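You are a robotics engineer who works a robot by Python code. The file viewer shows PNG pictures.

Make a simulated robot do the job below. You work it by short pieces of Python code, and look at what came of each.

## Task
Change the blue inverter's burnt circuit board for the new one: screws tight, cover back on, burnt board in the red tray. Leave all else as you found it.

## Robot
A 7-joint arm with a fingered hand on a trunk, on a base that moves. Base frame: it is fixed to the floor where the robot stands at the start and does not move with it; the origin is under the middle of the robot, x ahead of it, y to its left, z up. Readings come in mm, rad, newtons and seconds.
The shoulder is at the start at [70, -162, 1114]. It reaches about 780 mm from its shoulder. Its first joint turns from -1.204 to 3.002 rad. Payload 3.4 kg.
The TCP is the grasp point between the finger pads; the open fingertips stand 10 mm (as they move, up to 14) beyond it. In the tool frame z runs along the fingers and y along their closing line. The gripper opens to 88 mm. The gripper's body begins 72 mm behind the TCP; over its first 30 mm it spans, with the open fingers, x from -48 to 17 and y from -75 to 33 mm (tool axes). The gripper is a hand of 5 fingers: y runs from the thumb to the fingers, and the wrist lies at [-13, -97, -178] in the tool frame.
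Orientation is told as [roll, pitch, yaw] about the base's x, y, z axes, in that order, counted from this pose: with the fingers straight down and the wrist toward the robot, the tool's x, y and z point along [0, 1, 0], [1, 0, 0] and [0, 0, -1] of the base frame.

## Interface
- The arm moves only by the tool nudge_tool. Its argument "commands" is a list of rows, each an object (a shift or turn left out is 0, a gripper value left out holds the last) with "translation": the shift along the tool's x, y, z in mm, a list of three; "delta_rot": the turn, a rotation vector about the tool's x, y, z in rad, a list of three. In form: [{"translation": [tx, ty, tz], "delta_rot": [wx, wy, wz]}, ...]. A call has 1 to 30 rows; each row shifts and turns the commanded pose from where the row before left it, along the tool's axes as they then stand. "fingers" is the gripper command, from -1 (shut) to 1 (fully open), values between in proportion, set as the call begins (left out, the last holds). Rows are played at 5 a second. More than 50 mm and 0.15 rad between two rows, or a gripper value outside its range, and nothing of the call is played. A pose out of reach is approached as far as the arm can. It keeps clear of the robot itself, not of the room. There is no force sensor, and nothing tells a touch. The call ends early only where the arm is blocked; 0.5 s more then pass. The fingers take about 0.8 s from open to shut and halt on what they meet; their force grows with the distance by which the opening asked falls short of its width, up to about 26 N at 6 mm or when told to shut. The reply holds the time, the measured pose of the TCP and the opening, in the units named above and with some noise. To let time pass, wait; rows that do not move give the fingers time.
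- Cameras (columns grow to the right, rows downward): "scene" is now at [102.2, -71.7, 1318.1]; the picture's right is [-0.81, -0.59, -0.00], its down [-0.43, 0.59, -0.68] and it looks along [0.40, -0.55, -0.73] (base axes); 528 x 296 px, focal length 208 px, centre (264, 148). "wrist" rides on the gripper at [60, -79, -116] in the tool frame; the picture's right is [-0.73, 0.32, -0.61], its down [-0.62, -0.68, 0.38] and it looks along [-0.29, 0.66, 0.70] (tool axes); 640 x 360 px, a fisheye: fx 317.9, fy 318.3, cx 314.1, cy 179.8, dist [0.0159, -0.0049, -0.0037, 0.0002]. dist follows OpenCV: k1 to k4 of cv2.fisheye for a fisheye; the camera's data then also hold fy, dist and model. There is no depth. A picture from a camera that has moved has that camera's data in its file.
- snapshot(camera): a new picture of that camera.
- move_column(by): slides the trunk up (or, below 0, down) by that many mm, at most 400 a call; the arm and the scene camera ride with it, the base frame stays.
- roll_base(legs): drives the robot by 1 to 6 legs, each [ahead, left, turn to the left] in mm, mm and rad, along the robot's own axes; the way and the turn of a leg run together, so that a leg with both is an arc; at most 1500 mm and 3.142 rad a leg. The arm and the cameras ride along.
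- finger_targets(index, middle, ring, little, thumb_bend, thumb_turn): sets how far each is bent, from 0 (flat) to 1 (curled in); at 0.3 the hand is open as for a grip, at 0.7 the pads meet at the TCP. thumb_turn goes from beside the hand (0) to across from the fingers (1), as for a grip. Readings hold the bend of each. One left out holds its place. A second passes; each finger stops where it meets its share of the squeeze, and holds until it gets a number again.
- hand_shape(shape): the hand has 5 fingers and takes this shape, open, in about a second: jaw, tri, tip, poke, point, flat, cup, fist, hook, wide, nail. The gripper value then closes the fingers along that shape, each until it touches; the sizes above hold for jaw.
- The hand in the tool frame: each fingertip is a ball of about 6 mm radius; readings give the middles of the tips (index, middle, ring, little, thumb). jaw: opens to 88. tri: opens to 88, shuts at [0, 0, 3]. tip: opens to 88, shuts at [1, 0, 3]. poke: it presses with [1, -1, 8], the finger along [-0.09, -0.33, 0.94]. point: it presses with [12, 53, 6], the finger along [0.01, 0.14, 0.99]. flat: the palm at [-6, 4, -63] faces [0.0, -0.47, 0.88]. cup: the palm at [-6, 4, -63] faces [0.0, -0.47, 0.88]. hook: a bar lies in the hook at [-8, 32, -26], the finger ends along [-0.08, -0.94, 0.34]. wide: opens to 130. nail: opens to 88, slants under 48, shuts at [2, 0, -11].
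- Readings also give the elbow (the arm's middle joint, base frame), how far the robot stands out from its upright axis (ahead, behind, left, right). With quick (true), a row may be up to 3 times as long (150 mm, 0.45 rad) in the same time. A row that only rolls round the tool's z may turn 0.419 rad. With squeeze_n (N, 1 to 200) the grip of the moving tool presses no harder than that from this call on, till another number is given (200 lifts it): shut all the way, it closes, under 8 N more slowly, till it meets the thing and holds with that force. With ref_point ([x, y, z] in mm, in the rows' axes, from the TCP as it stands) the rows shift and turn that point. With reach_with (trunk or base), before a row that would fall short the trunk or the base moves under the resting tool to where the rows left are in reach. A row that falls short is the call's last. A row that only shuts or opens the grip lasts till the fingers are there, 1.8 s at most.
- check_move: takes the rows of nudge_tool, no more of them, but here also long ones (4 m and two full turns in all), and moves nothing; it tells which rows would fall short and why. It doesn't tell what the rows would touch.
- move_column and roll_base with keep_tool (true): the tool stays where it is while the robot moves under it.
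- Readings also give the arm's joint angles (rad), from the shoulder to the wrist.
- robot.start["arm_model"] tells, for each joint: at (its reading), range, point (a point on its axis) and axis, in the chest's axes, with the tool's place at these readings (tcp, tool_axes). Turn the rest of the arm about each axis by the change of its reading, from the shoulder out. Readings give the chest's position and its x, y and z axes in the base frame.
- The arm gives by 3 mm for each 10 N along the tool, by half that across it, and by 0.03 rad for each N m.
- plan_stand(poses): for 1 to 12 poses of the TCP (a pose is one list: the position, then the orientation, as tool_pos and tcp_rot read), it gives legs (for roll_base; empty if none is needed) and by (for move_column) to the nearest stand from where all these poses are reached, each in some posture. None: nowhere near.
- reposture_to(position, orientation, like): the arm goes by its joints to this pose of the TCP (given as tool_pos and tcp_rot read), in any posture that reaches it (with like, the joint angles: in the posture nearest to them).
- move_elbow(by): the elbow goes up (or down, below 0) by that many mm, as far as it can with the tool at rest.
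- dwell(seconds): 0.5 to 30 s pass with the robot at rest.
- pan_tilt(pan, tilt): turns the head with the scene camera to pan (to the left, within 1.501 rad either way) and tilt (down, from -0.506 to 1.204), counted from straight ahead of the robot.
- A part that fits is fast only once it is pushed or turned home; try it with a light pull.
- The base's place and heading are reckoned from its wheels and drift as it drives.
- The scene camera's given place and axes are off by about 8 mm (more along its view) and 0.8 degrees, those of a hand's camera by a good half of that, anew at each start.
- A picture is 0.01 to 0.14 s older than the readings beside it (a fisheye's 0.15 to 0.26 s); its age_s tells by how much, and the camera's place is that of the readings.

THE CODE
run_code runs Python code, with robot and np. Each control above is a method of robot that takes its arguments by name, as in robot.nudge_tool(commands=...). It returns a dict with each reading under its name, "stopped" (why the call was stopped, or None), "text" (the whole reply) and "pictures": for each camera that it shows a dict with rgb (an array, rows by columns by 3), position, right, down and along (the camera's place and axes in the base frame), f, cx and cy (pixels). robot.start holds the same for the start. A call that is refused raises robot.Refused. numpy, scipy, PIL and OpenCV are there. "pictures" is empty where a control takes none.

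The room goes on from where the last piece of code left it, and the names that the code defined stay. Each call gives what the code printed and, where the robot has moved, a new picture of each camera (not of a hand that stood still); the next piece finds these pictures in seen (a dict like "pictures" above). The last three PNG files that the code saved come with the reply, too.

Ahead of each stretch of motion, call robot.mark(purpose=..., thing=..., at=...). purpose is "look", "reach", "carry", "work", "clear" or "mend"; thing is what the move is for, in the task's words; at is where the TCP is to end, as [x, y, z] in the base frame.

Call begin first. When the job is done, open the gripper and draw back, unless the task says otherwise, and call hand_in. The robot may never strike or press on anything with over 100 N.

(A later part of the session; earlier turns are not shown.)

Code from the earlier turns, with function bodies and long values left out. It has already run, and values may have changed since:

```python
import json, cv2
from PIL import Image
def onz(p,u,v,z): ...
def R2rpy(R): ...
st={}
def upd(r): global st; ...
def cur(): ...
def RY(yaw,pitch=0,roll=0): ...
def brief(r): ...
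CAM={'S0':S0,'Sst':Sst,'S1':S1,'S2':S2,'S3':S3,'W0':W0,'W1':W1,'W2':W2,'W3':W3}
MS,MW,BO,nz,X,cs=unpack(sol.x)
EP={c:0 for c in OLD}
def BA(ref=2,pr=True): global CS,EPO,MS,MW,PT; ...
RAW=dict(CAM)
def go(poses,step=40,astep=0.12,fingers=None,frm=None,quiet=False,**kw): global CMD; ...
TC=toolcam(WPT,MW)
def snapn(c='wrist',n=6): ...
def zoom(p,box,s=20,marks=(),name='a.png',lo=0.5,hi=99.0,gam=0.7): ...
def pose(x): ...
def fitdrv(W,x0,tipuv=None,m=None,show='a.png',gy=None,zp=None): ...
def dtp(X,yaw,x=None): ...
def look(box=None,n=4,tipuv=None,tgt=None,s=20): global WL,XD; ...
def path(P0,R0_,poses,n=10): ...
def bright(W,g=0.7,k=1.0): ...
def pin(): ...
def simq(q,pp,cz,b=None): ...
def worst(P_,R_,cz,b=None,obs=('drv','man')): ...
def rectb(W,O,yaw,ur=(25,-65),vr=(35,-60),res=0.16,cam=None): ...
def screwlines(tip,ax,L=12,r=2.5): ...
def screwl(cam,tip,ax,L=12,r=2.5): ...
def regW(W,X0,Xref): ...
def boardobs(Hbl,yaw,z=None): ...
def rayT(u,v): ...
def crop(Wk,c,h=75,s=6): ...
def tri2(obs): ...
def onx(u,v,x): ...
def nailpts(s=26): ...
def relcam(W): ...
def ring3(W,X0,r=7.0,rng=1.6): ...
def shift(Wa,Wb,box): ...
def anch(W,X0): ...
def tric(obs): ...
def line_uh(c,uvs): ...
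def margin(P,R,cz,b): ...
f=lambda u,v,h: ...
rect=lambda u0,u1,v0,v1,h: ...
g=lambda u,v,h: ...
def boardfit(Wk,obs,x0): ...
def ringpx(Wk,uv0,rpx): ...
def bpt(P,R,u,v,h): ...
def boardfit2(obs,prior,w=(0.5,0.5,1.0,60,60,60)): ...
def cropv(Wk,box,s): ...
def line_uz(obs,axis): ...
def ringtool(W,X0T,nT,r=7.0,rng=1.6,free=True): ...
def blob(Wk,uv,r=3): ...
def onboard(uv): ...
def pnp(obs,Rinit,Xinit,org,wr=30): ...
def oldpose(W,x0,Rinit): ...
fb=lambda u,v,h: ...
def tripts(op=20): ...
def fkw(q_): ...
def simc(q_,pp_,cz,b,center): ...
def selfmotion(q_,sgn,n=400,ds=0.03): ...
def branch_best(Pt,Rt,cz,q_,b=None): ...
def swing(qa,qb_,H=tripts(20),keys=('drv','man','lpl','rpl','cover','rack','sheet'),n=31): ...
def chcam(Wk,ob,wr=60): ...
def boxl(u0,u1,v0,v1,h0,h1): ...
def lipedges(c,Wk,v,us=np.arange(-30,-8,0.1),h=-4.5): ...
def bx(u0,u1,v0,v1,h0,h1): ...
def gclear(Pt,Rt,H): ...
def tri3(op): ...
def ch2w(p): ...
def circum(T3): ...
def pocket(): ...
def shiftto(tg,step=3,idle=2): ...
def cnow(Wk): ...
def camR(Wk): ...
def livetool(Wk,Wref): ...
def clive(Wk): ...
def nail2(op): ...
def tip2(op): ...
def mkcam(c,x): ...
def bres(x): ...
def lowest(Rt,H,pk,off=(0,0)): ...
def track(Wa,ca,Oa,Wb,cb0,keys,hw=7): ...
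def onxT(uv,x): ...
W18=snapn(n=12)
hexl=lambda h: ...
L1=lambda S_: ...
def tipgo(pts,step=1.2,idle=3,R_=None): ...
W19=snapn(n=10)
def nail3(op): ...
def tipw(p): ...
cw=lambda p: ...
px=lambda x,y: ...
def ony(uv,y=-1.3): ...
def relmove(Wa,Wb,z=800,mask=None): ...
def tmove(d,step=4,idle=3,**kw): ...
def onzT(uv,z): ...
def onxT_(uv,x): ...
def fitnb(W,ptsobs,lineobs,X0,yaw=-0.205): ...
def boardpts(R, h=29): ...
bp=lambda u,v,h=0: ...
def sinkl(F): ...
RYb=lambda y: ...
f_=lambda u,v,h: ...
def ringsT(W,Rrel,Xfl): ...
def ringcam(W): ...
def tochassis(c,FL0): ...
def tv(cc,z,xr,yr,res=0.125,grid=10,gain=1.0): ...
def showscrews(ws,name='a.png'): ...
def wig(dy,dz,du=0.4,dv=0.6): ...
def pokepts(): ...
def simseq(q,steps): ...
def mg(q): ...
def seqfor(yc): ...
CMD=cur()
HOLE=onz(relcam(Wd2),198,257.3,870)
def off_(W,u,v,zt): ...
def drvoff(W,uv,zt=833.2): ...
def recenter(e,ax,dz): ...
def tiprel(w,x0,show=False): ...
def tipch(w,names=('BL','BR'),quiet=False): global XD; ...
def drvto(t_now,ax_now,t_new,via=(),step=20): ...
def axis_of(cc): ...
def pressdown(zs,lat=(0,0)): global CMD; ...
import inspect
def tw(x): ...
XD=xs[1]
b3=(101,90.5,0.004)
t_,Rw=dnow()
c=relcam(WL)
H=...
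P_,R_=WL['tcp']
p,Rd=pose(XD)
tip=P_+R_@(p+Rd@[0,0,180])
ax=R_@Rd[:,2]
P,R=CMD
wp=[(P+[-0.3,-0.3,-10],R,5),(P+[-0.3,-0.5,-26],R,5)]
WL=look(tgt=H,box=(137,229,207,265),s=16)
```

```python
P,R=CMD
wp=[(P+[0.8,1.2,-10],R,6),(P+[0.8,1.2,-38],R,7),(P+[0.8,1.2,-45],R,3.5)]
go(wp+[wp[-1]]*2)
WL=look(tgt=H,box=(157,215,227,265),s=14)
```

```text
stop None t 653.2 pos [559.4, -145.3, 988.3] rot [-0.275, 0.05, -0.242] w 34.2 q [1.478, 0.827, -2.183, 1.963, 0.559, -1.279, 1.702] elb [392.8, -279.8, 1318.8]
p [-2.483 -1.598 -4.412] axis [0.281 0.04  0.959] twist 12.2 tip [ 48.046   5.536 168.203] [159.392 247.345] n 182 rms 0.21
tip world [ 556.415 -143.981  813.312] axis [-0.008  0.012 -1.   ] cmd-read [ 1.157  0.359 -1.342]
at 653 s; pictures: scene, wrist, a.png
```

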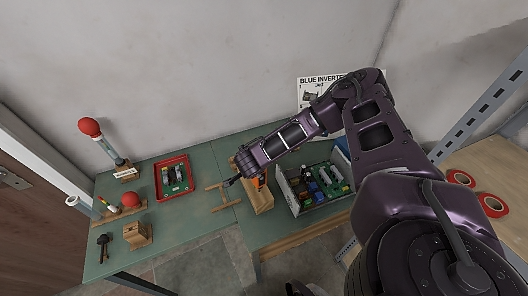

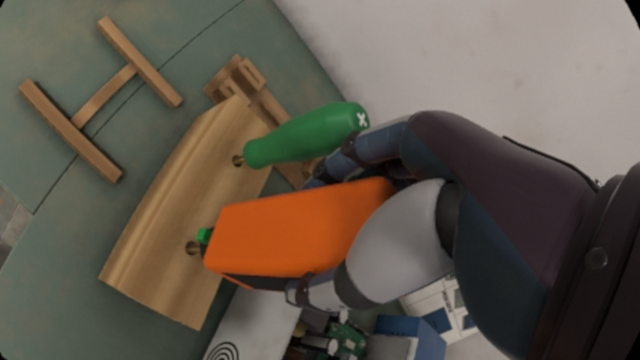

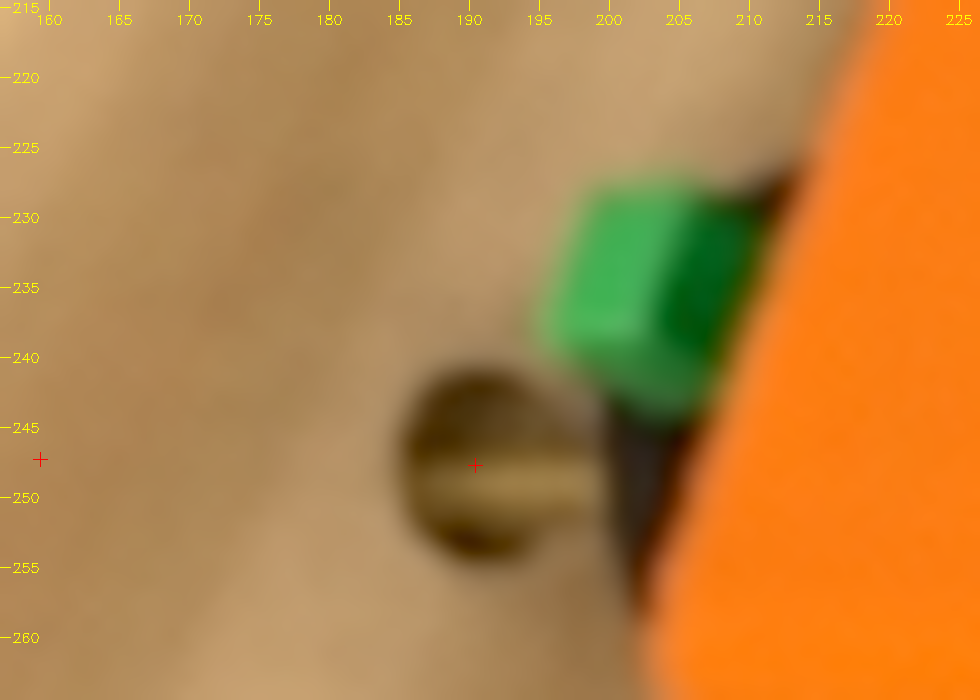

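```python
names_=['W5','W6','W7','W8','W9','W10','W11','W12','W13','W14','W15','W16','W17','W18','W19','W20']
ims=[]
for n_ in names_:
    w_=globals()[n_]; im=np.ascontiguousarray(w_['rgb'].copy()); cv2.putText(im,n_,(10,25),0,0.8,(255,255,0),2); ims.append(im)
    print(n_, w_['tcp'][0], np.round(R2rpy(w_['tcp'][1]),2) if 'tcp' in w_ else None)
Image.fromarray(np.vstack([np.hstack(ims[i:i+2]) for i in range(0,8,2)])).save('a.png')
Image.fromarray(np.vstack([np.hstack(ims[i:i+2]) for i in range(8,16,2)])).save('b.png')
```

```text
W5 [630.   64.2 796.6] [-0.15 -0.03  0.57]
W6 [630.3  63.5 800.5] [-0.15 -0.03  0.57]
W7 [595.7   6.7 829.5] [-0.99  0.12  0.44]
W8 [628.8  44.3 806.3] [-0.35 -0.    0.29]
W9 [626.2  73.2 812.2] [-0.15 -0.03  0.3 ]
W10 [ 411.4 -360.6  823.4] [ 0.    0.11 -1.03]
W11 [ 412.1 -362.6  817.1] [ 0.    0.1  -1.03]
W12 [ 412.2 -361.5  819.9] [ 0.    0.1  -1.03]
W13 [ 411.8 -361.5  820.1] [-0.    0.04 -1.03]
W14 [ 411.9 -361.7  817.3] [-0.    0.04 -1.03]
W15 [ 411.1 -363.5  817.3] [-0.    0.04 -1.03]
W16 [ 411.9 -361.5  822.3] [-0.    0.04 -1.03]
W17 [ 410.1 -366.2  855.4] [ 0.06 -0.14 -0.54]
W18 [ 367.1 -357.1  843. ] [ 0.05 -0.   -0.43]
W19 [ 361.6 -342.9  834.3] [ 0.05 -0.   -0.44]
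W20 [ 367.1 -343.3  825.9] [ 0.05 -0.   -0.44]
at 653 s; pictures: a.png, b.png
```

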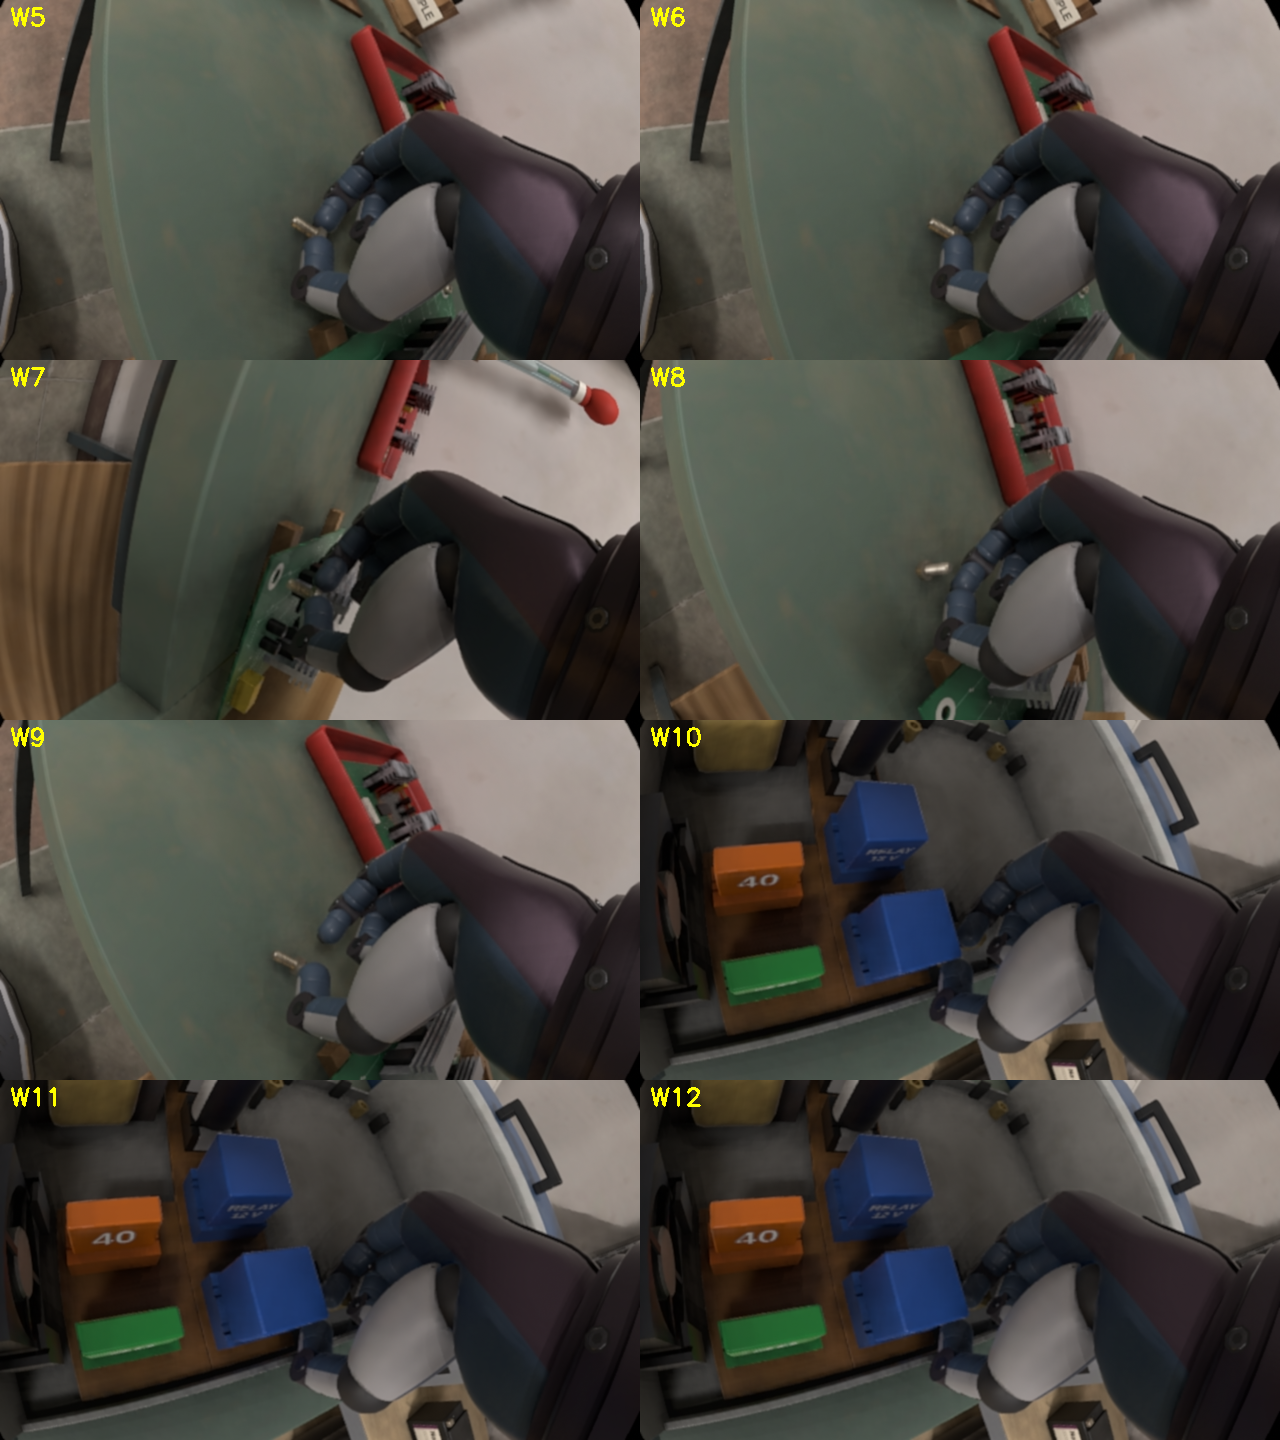

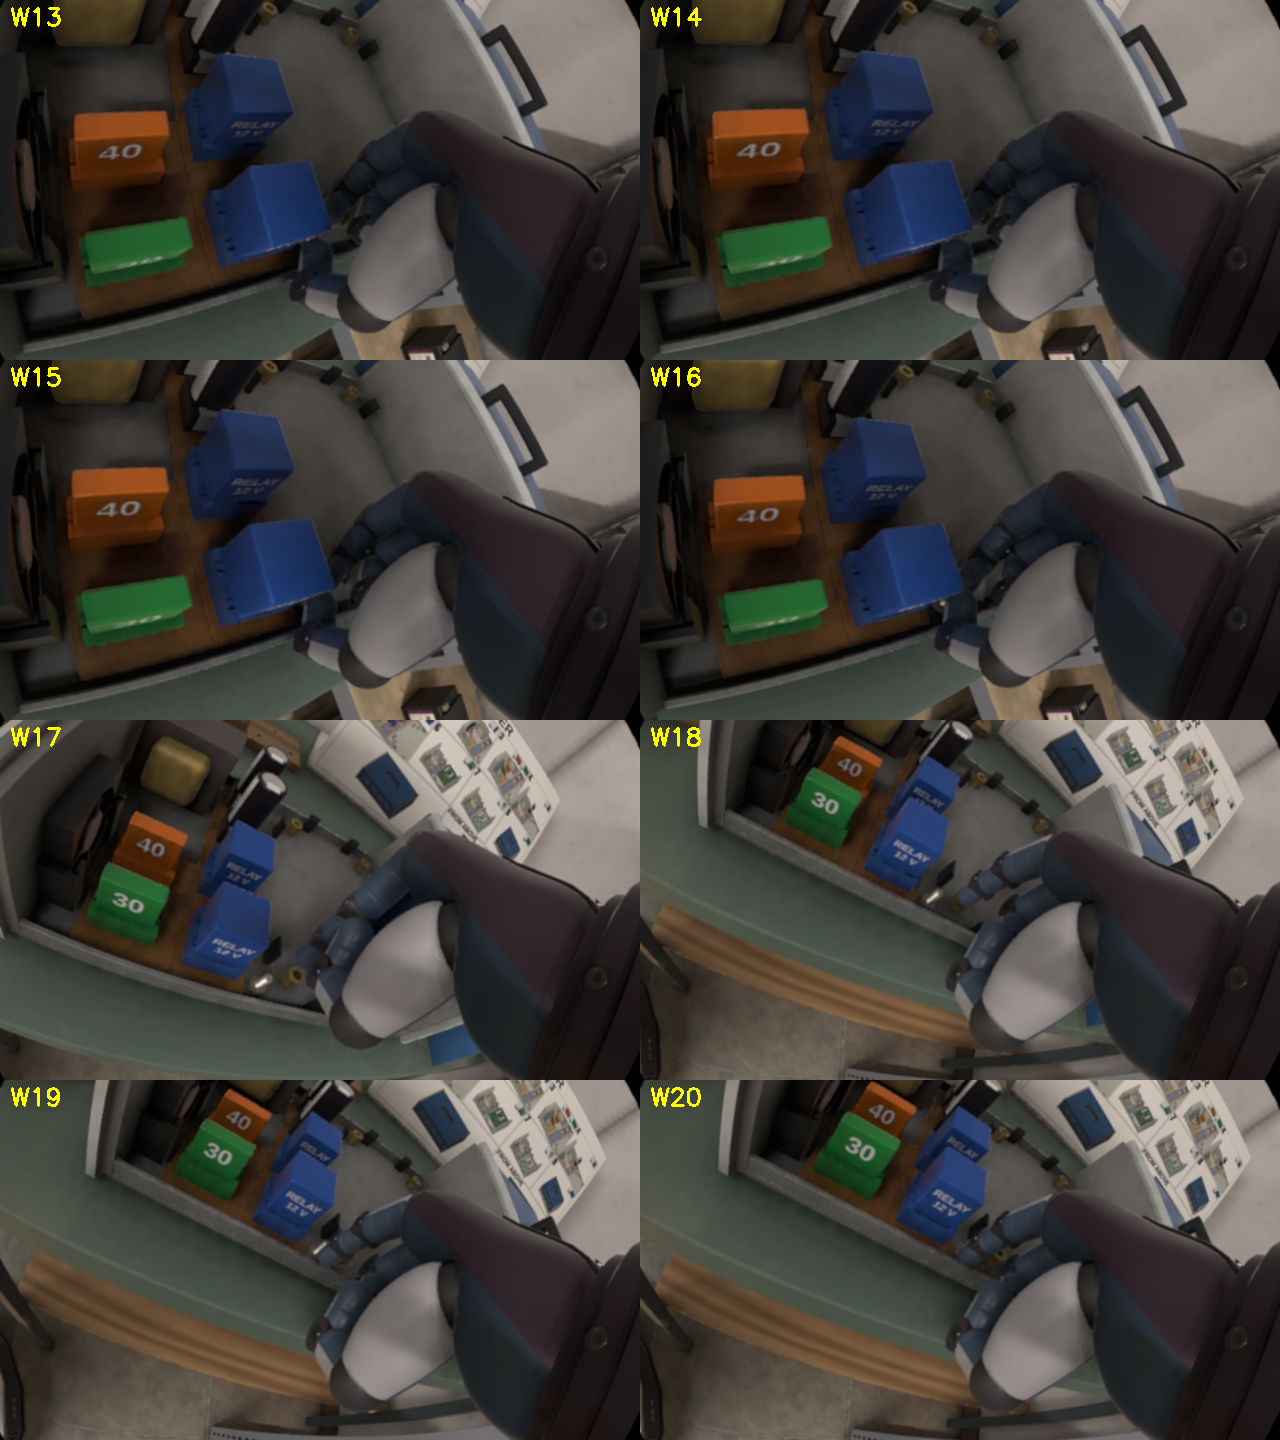

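```python
names_=['S0','S1','S2','S3','S4','S5','S6','S7','S8','S9','S10','S11','S12','S13','S14']
ims=[]
for n_ in names_:
    w_=globals()[n_]; im=np.ascontiguousarray(w_['rgb'].copy()); cv2.putText(im,n_,(10,25),0,0.8,(255,255,0),2); ims.append(im)
Image.fromarray(np.vstack([np.hstack(ims[i:i+3]) for i in range(0,15,3)])).save('a.png')
L_=[]
for nm in ['obsA','obsB','obsC','obsD','obsE','obsF','obsG']:
    seen_=[]
    for c,k,uv in globals()[nm]:
        if c['rgb'].shape[1]==640 and not any(c['rgb'] is s for s in seen_): 
            seen_.append(c['rgb']); im=np.ascontiguousarray(c['rgb'].copy()); cv2.putText(im,nm,(10,25),0,0.8,(255,255,0),2); L_.append(im)
print(len(L_), type(RAW), type(CAM), list(CAM.keys()) if isinstance(CAM,dict) else None, list(RAW.keys()) if isinstance(RAW,dict) else None)
while len(L_)%2: L_.append(L_[-1]*0)
Image.fromarray(np.vstack([np.hstack(L_[i:i+2]) for i in range(0,len(L_),2)])).save('b.png')
```

```text
Traceback (most recent call last):
  File "code467", line 4, in <module>
    w_=globals()[n_]; im=np.ascontiguousarray(w_['rgb'].copy()); cv2.putText(im,n_,(10,25),0,0.8,(255,255,0),2); ims.append(im)
                                              ~~^^^^^^^
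IndexError: only integers, slices (`:`), ellipsis (`...`), numpy.newaxis (`None`) and integer or boolean arrays are valid indices
at 653 s; pictures: none, as the robot has not moved
```

```python
ims=[]
for n_ in names_:
    w_=globals()[n_]
    if not isinstance(w_,dict): print('skip',n_); continue
    im=np.ascontiguousarray(w_['rgb'].copy()); cv2.putText(im,n_,(10,25),0,0.8,(255,255,0),2); ims.append(im)
while len(ims)%3: ims.append(ims[-1]*0)
Image.fromarray(np.vstack([np.hstack(ims[i:i+3]) for i in range(0,len(ims),3)])).save('a.png')
L_=[]
for nm in ['obsA','obsB','obsC','obsD','obsE','obsF','obsG']:
    seen_=[]
    for c,k,uv in globals()[nm]:
        if c['rgb'].shape[1]==640 and not any(c['rgb'] is s for s in seen_): 
            seen_.append(c['rgb']); im=np.ascontiguousarray(c['rgb'].copy()); cv2.putText(im,nm,(10,25),0,0.8,(255,255,0),2); L_.append(im)
print(len(L_), type(RAW), type(CAM), list(CAM.keys()) if isinstance(CAM,dict) else None, list(RAW.keys()) if isinstance(RAW,dict) else None)
while len(L_)%2: L_.append(L_[-1]*0)
Image.fromarray(np.vstack([np.hstack(L_[i:i+2]) for i in range(0,len(L_),2)])).save('b.png')
```

```text
skip S2
7 <class 'dict'> <class 'dict'> ['S0', 'Sst', 'S1', 'S2', 'S3', 'W0', 'W1', 'W2', 'W3', 'W4', 'W5', 'W6', 'W7', 'W11', 'W20', 'W21', 'W22', 'S14'] ['S0', 'Sst', 'S1', 'S2', 'S3', 'W0', 'W1', 'W2', 'W3', 'W4', 'W5', 'W6', 'W7', 'W11', 'W20', 'W21', 'W22', 'S14']
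at 653 s; pictures: a.png, b.png
```

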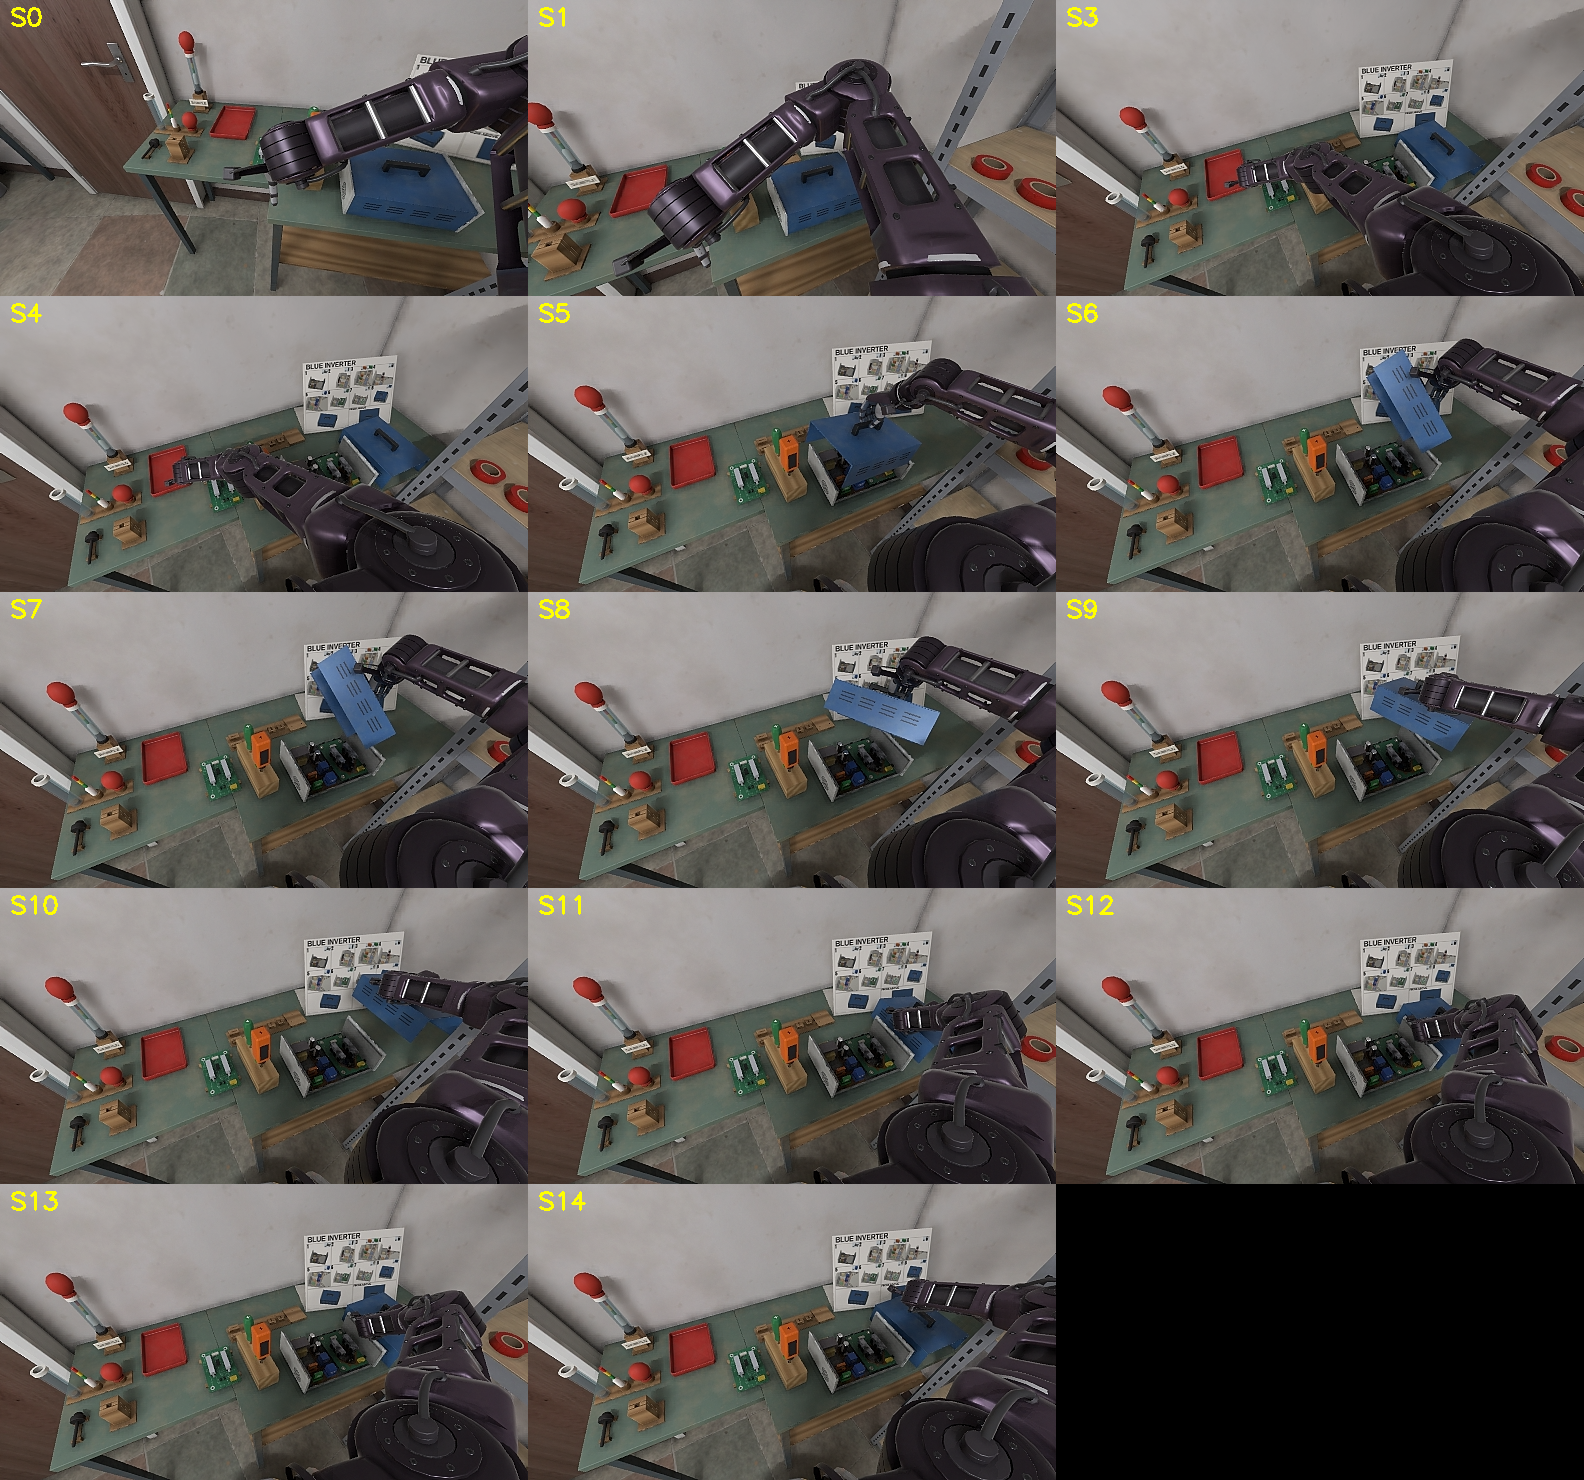

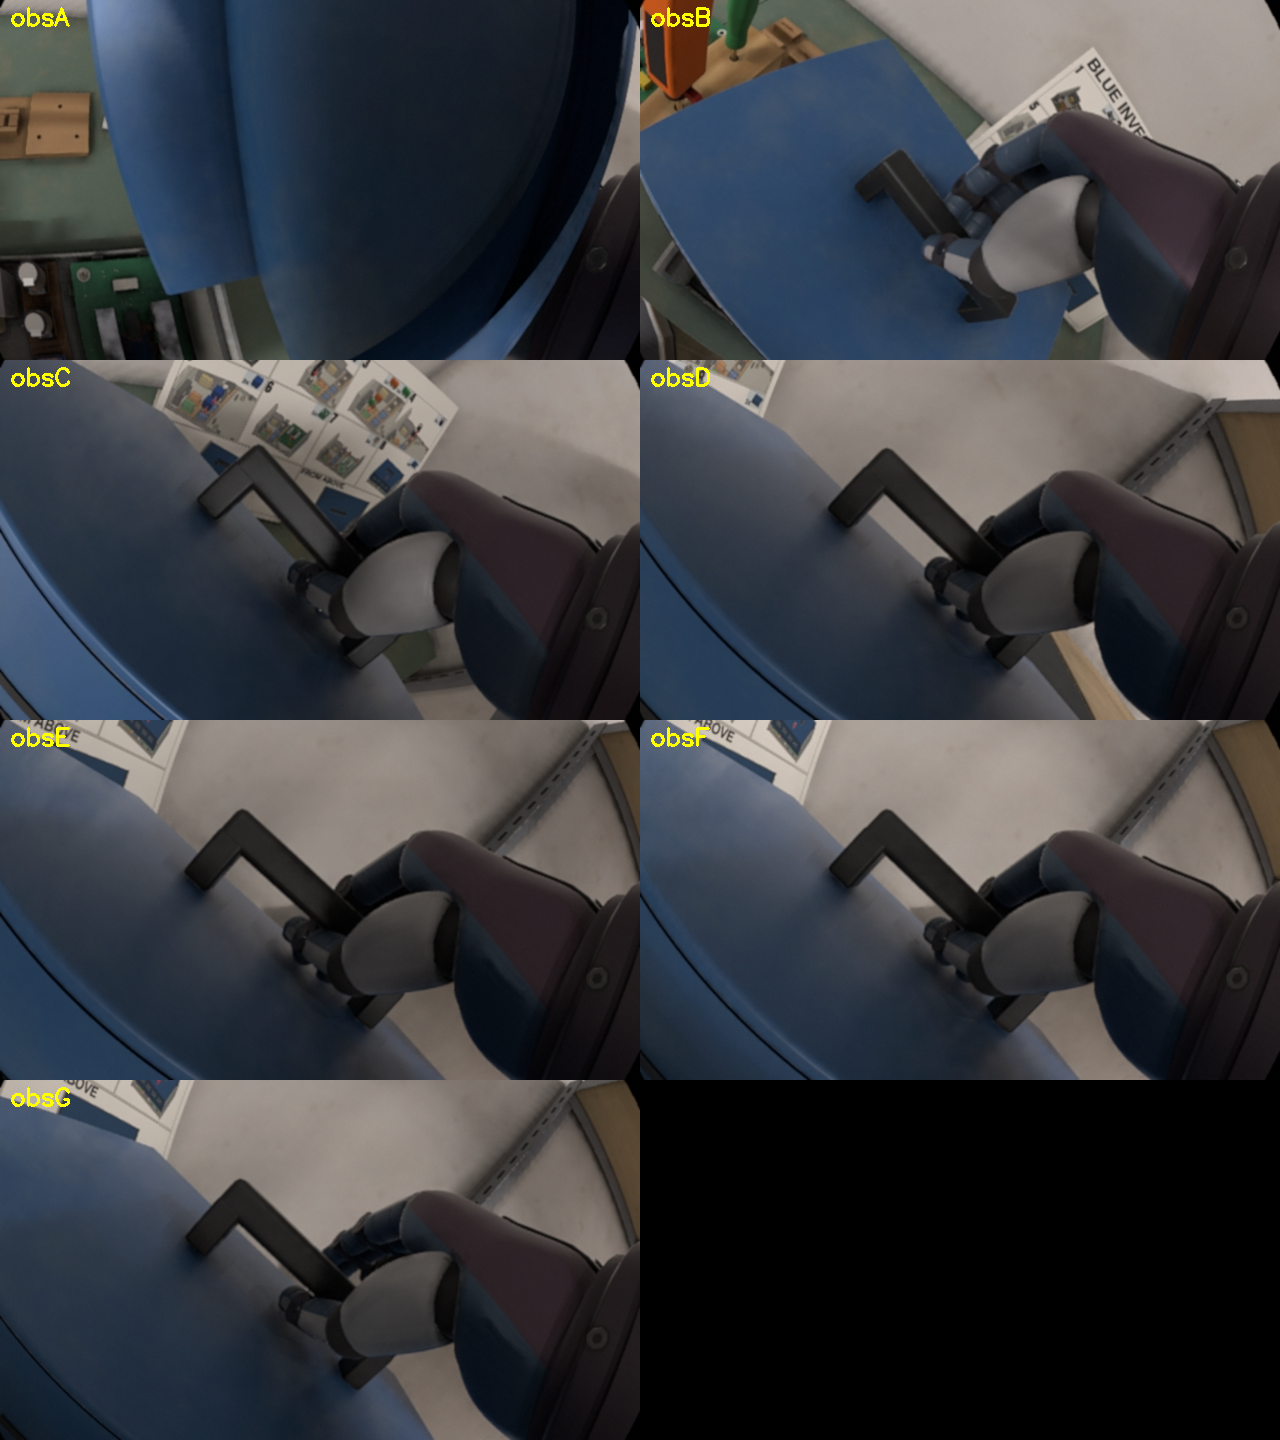

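```python
ims=[]
for n_ in ['W3','W4','W5','W6','W7','W20','W21','W22']:
    w_=RAW[n_]; im=np.ascontiguousarray(bright(w_['rgb']) if False else w_['rgb'].copy()); cv2.putText(im,n_,(10,25),0,0.8,(255,255,0),2); ims.append(im)
    print(n_, w_['position'].round(1), w_['tcp'][0] if 'tcp' in w_ else None, np.round(R2rpy(w_['tcp'][1]),3) if 'tcp' in w_ else None)
Image.fromarray(np.vstack([np.hstack(ims[i:i+2]) for i in range(0,8,2)])).save('a.png')
print(PT.keys() if isinstance(PT,dict) else PT)
print(EP, EPO)
print(TC.keys(), MW, MS)
```

```text
W3 [ 595.8 -354.5 1154.8] [ 590.3 -487.1 1081.9] [ 0.078 -0.449 -1.219]
W4 [ 346.6 -295.7 1192.2] [ 413.1 -368.5 1077.5] [ 0.004 -0.004 -0.164]
W5 [ 423.7 -295.  1192.2] [ 489.6 -367.8 1077.3] [ 0.004 -0.004 -0.166]
W6 [ 424.7 -296.9 1115.9] [ 491.  -367.5 1001.3] [ 0.004 -0.004 -0.166]
W7 [ 418.9 -292.6 1041.1] [ 484.8 -365.8  926.4] [-0.005  0.001 -0.188]
W20 [ 455.9 -382.1 1089.9] [ 446.9 -481.1  976. ] [-0.005 -0.003 -1.005]
W21 [ 369.9 -331.2 1091.8] [ 400.1 -425.2  977.2] [-0.005 -0.003 -0.599]
W22 [ 390.  -172.8 1162.9] [ 443.5 -252.6 1047.1] [ 0.002  0.004 -0.318]
dict_keys(['bBL', 'bBR', 'bench', 'blkFL', 'blkFRb', 'blkFRt', 'cFLt', 'cap1', 'cap2', 'cvBL', 'cvFL', 'gr+', 'hBL', 'hBR', 'hFL', 'hTLb', 'hTLf', 'hTRb', 'hTRf', 'hole_g', 'hole_o', 'invBLt', 'invFLb', 'invFRt', 'kLb', 'kLb2', 'kLf', 'kLf2', 'kRb', 'kRb2', 'kRf2', 'lt', 'or+', 'pBL', 'pFL', 'padBL', 'padBR', 'padTL', 'padTR', 'red', 'rh1', 'rh2', 'rh3', 'sBL', 'sBR', 'sFL', 'seam', 'shBL', 'shBR', 'shTL', 'shTR', 'trBL', 'trBR'])
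{'S0': 0, 'Sst': 0, 'S1': 0, 'W0': 0, 'S2': 1, 'S3': 1, 'W1': 1, 'W2': 1, 'W3': 1, 'W4': 1, 'W5': 2, 'W6': 2, 'W7': 2, 'W11': 2, 'W20': 2, 'W21': 2, 'W22': 2, 'S14': 2} [[-0.248 -1.196  0.001]
 [-0.283 -0.894 -0.001]
 [ 0.     0.    -0.   ]]
dict_keys(['position', 'right', 'down', 'along', 'f', 'fy', 'cx', 'cy', 'dist', 'model']) [-0.137 -0.594  2.59   0.001  0.001 -0.003] [ 8.344  8.948  5.706 -0.002  0.003  0.009]
at 653 s; pictures: a.png
```

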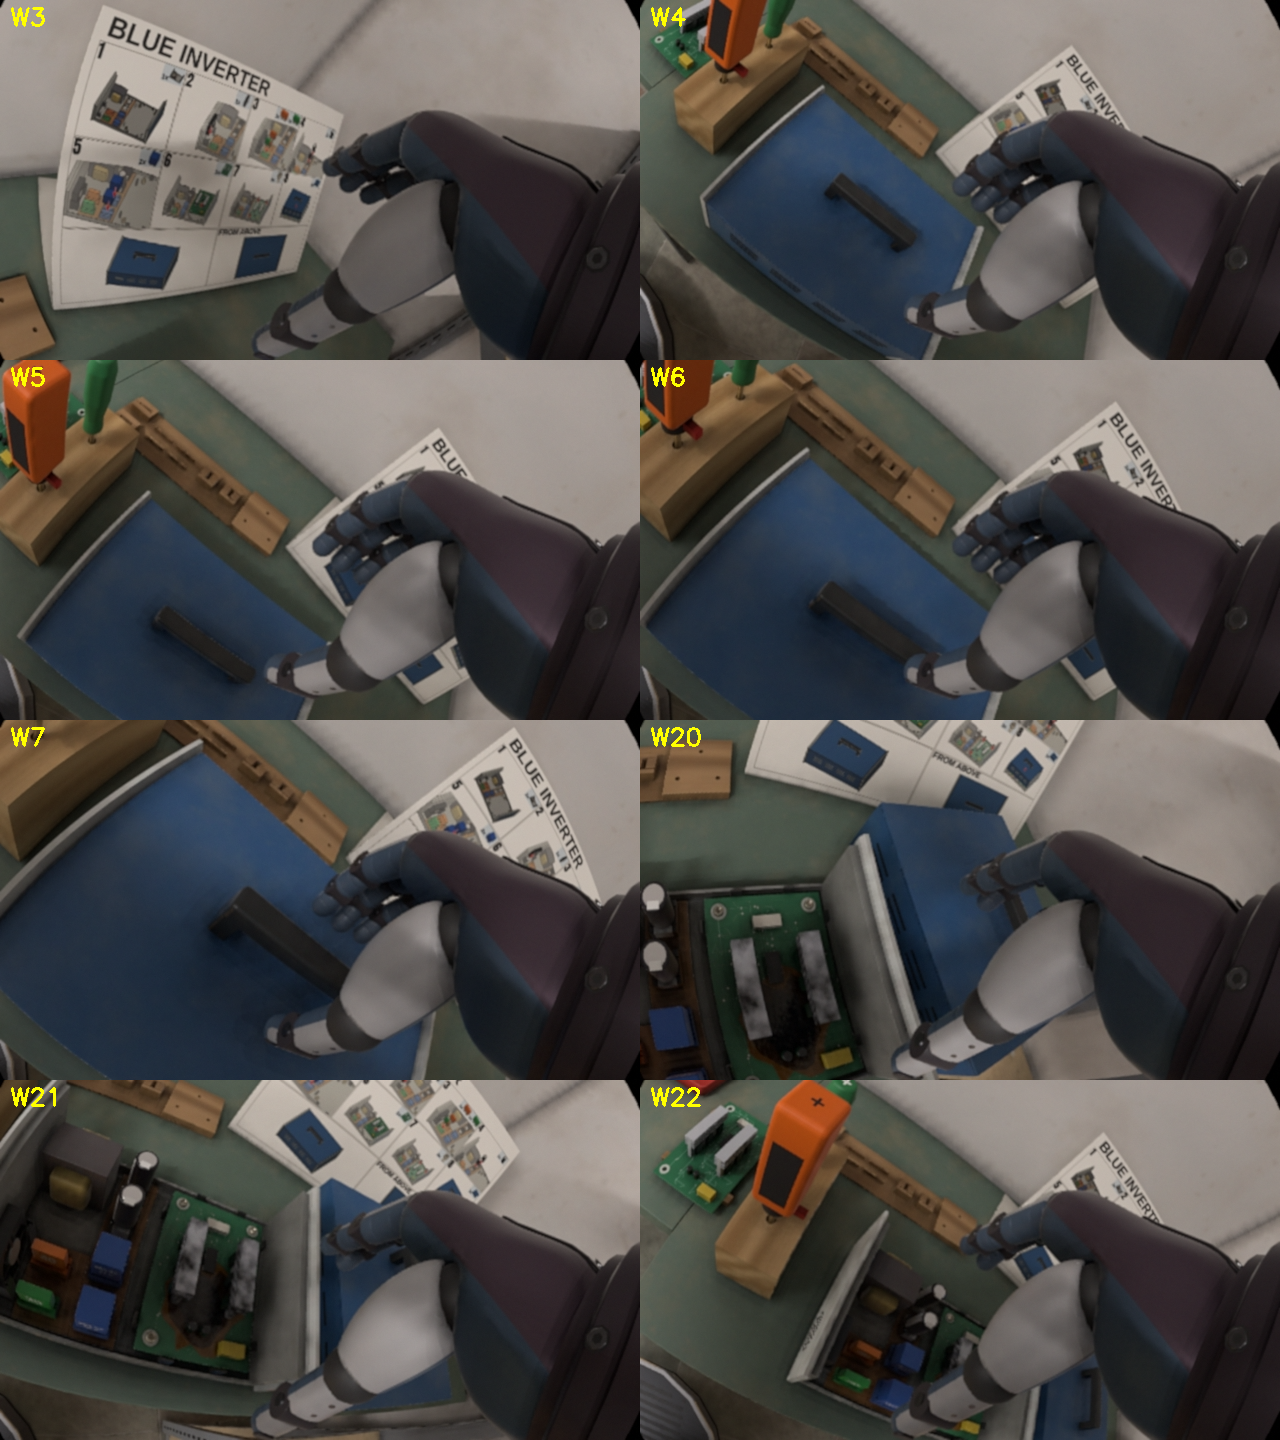

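```python
q=np.array(st['joint angles']); P,R=CMD; czn=st['chest position'][2]
wp=[(P+[0,0,66],R),((530,-240,1075),RY(-0.2,0.02,-0.12)),((487,-366,1070),RY(-0.19))]
qs,me=simc(q,path(P,R,wp,n=8),czn,b3,0.02); print(me,[mg(x) for x in qs[7::8]],qs[-1].round(2))
q1=qs[-1]
for dz in (-100,-120,-140,-170):
    wp2=[((470,-500,1070),RY(-0.95)),((458,-633,965-dz),RY(-1.72))]
    qs,me=simc(q1,path(*wp[-1],wp2,n=8),czn,b3,0.02); print(dz,round(me,2),[mg(x) for x in qs[7::8]],qs[-1].round(2))
    wp3=[((458,-633,912),RY(-1.72)),((458,-633,1030),RY(-1.72)),((485,-500,1035),RY(-1.1)),((487,-366,1035),RY(-0.19)),((487,-366,920),RY(-0.19))]
    qs,me=simc(qs[-1],path(np.array((458,-633,965.)),RY(-1.72),wp3,n=8),czn+dz,b3,0.02); print('   ',round(me,2),[mg(x) for x in qs[7::8]],qs[7].round(2),qs[-1].round(2))
```

```text
0.00013692067352691323 [np.float64(0.03), np.float64(0.34), np.float64(0.62)] [ 1.19  1.72 -1.65  1.9   1.02 -0.56  0.71]
-100 0.0 [np.float64(0.63), np.float64(0.36)] [ 1.05  1.26 -1.31  0.62  1.04 -1.05  1.3 ]
    1.59 [np.float64(0.25), np.float64(0.18), np.float64(0.33), np.float64(0.55), np.float64(0.7)] [ 0.96  1.07 -1.23  0.29  1.07 -0.9   1.18] [ 0.65  1.63 -1.31  1.81  0.77 -0.4   0.98]
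-120 0.0 [np.float64(0.63), np.float64(0.31)] [ 1.09  1.3  -1.29  0.68  1.01 -1.11  1.3 ]
    0.0 [np.float64(0.42), np.float64(0.13), np.float64(0.27), np.float64(0.54), np.float64(0.66)] [ 0.97  1.17 -1.25  0.46  1.04 -0.97  1.25] [ 0.7   1.67 -1.31  1.85  0.86 -0.43  0.9 ]
-140 0.0 [np.float64(0.63), np.float64(0.25)] [ 1.12  1.33 -1.27  0.72  0.98 -1.16  1.28]
    0.0 [np.float64(0.39), np.float64(0.09), np.float64(0.21), np.float64(0.54), np.float64(0.63)] [ 1.    1.23 -1.26  0.57  1.02 -1.02  1.29] [ 0.75  1.71 -1.3   1.88  0.95 -0.47  0.82]
-170 0.0 [np.float64(0.63), np.float64(0.17)] [ 1.18  1.36 -1.22  0.77  0.93 -1.24  1.25]
    0.0 [np.float64(0.31), np.float64(0.02), np.float64(0.1), np.float64(0.5), np.float64(0.59)] [ 1.06  1.29 -1.26  0.67  0.99 -1.1   1.29] [ 0.87  1.75 -1.32  1.92  1.08 -0.55  0.71]
at 653 s; pictures: none, as the robot has not moved
```

```python
P,R=CMD
go([(P+[0,0,-2.5],R,3),(P+[0,0,-2.5],R)])
robot.mark(purpose="clear",thing="power screwdriver",at=[560,-145,1052])
r=upd(robot.finger_targets(index=0.36,middle=0.36,thumb_bend=0.4)); brief(r); print(r['fingertips'])
WL=snapn(n=2); XR=fitdrv(WL,XD,show=None); P_,R_=cur(); p,Rd=pose(XR); print('axis pt',P_+R_@p,'tip',P_+R_@(p+Rd@[0,0,180]),R2rpy(R_@Rd))
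```

```text
stop None t 653.8 pos [560.5, -145.1, 986.5] rot [-0.279, 0.048, -0.243] w 34.2 q [1.473, 0.826, -2.183, 1.958, 0.555, -1.276, 1.703] elb [392.8, -280.4, 1320.4]
stop None t 655.0 pos [558.5, -145.7, 984.6] rot [-0.279, 0.048, -0.243] w 68.9 q [1.47, 0.826, -2.183, 1.955, 0.553, -1.276, 1.703] elb [396.4, -279.4, 1317.3]
[[4.7, 44.2, 3.2], [-10.3, 44.3, 3.0], [-22.8, 43.9, 1.0], [-35.8, 42.0, -12.3], [-7.2, -38.2, 2.1]]
p [-0.991 -1.759 -4.041] axis [0.282 0.037 0.959] twist 12.3 tip [ 49.822   4.96  168.508] [157.394 246.71 ] n 186 rms 0.22
axis pt [ 557.027 -145.17   988.837] tip [ 555.484 -143.418  808.852] [ 0.01   0.009 -0.01 ]
at 655 s; pictures: scene, wrist
```

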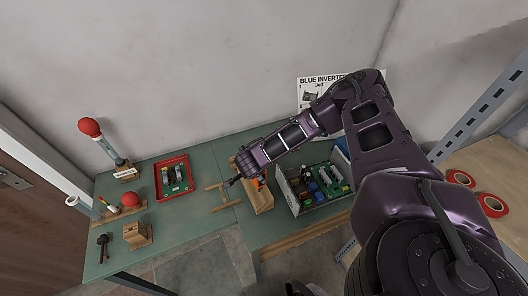

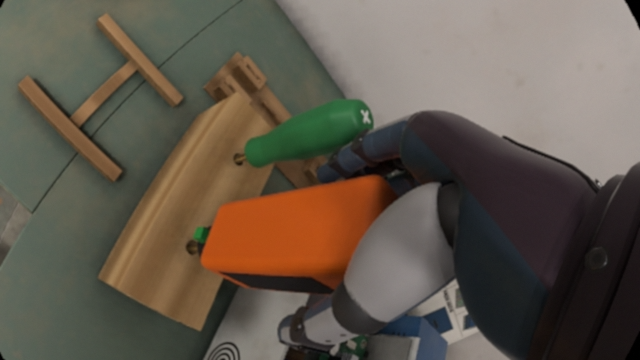

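```python
P,R=CMD
wp=[(P+[0,0,30],R,15),(P+[0,-2,70],R,20)]
go(wp)
robot.mark(purpose="reach",thing="cover",at=[458,-633,912])
wp=[((535,-230,1072),RY(-0.2,0.02,-0.14),35),((487,-366,1060),RY(-0.19),35)]
go(wp+[wp[-1]]*3)
WCH=snapn(n=6); SCH=snapn('scene',n=6)
zoom(WCH,(0,0,420,360),3,gam=0.6)
```

```text
stop None t 656.4 pos [558.6, -148.9, 1054.9] rot [-0.277, 0.048, -0.243] w 68.1 q [1.674, 0.904, -2.164, 2.107, 0.712, -1.36, 1.606] elb [382.7, -296.0, 1358.6]
stop None t 658.7 pos [487.9, -369.3, 1060.9] rot [0.0, -0.001, -0.19] w 68.1 q [1.686, 1.73, -2.101, 1.887, 1.005, -0.611, 0.656] elb [150.6, -380.9, 1341.8]
at 659 s; pictures: scene, wrist, a.png
```

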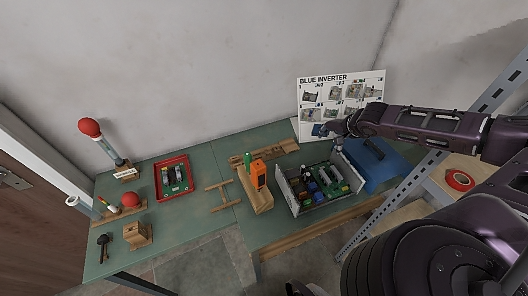

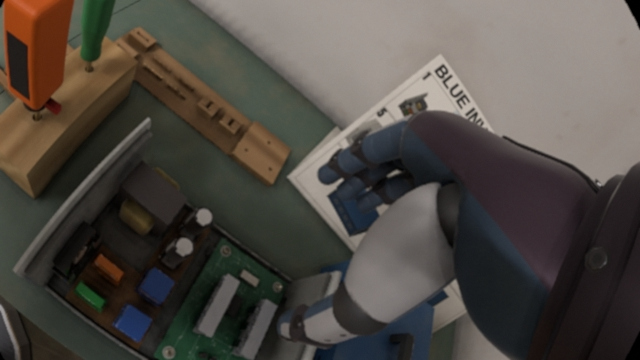

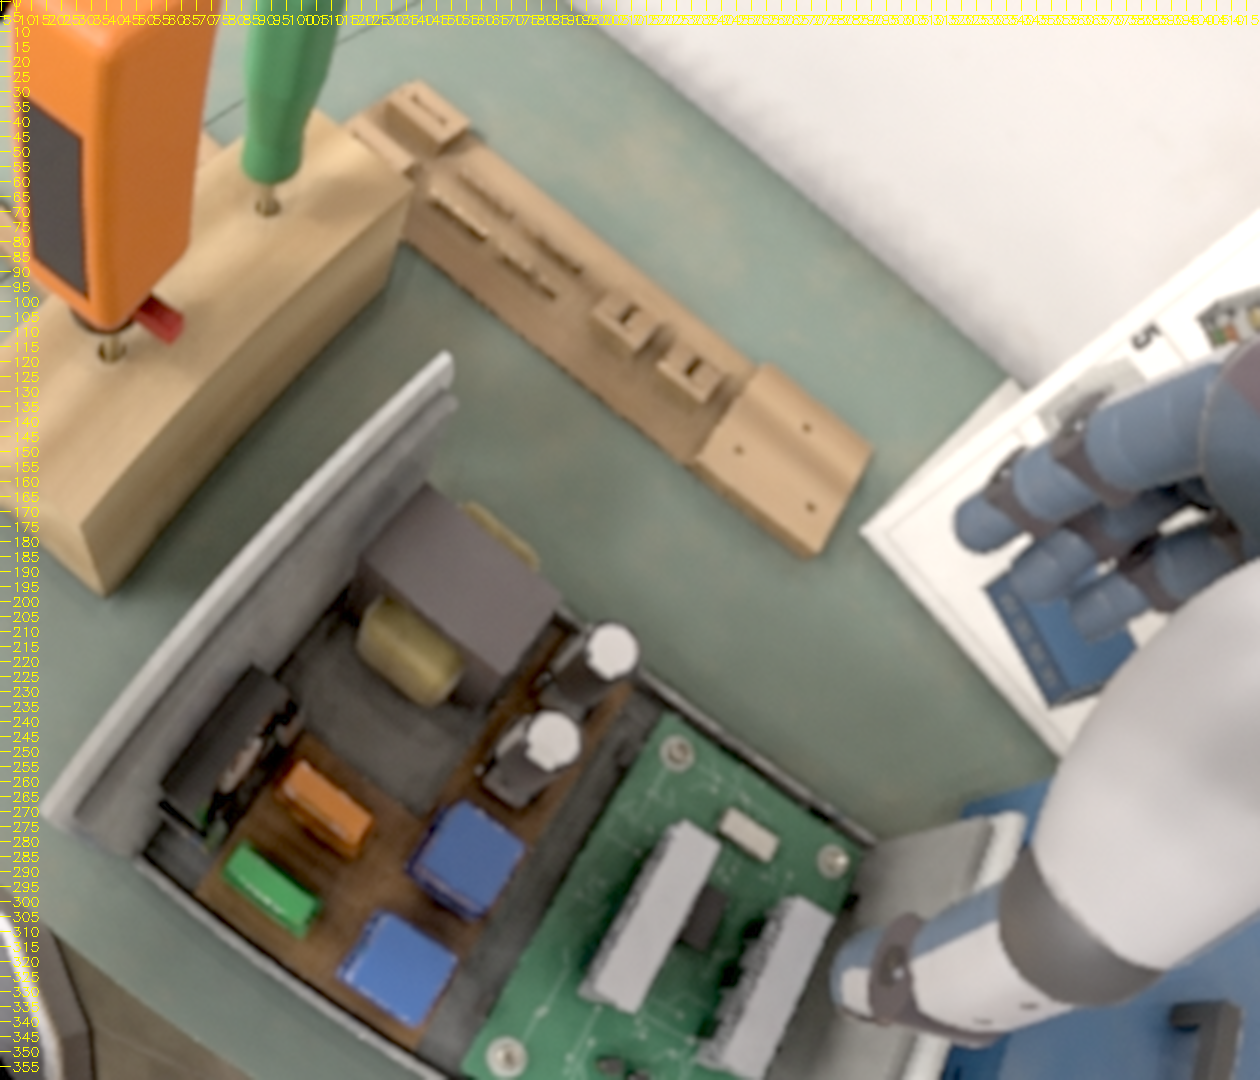

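```python
a1=zoom(WCH,(125,105,175,175),10,name=None,gam=0.7)
a2=zoom(WCH,(5,235,75,305),10,name=None,gam=0.7)
Image.fromarray(np.hstack([a1,a2])).save('a.png')
a1=zoom(RAW['W20'],(160,90,260,190),7,name=None,gam=0.7)
a2=zoom(RAW['W20'],(220,260,320,360),7,name=None,gam=0.7)
Image.fromarray(np.hstack([a1,a2])).save('b.png')
a1=zoom(W18,(40,0,160,140),5,name=None,gam=0.6)
a2=zoom(W19,(70,0,190,140),5,name=None,gam=0.6)
Image.fromarray(np.hstack([a1,a2])).save('c.png')
```

```text
at 659 s; pictures: a.png, b.png, c.png
```

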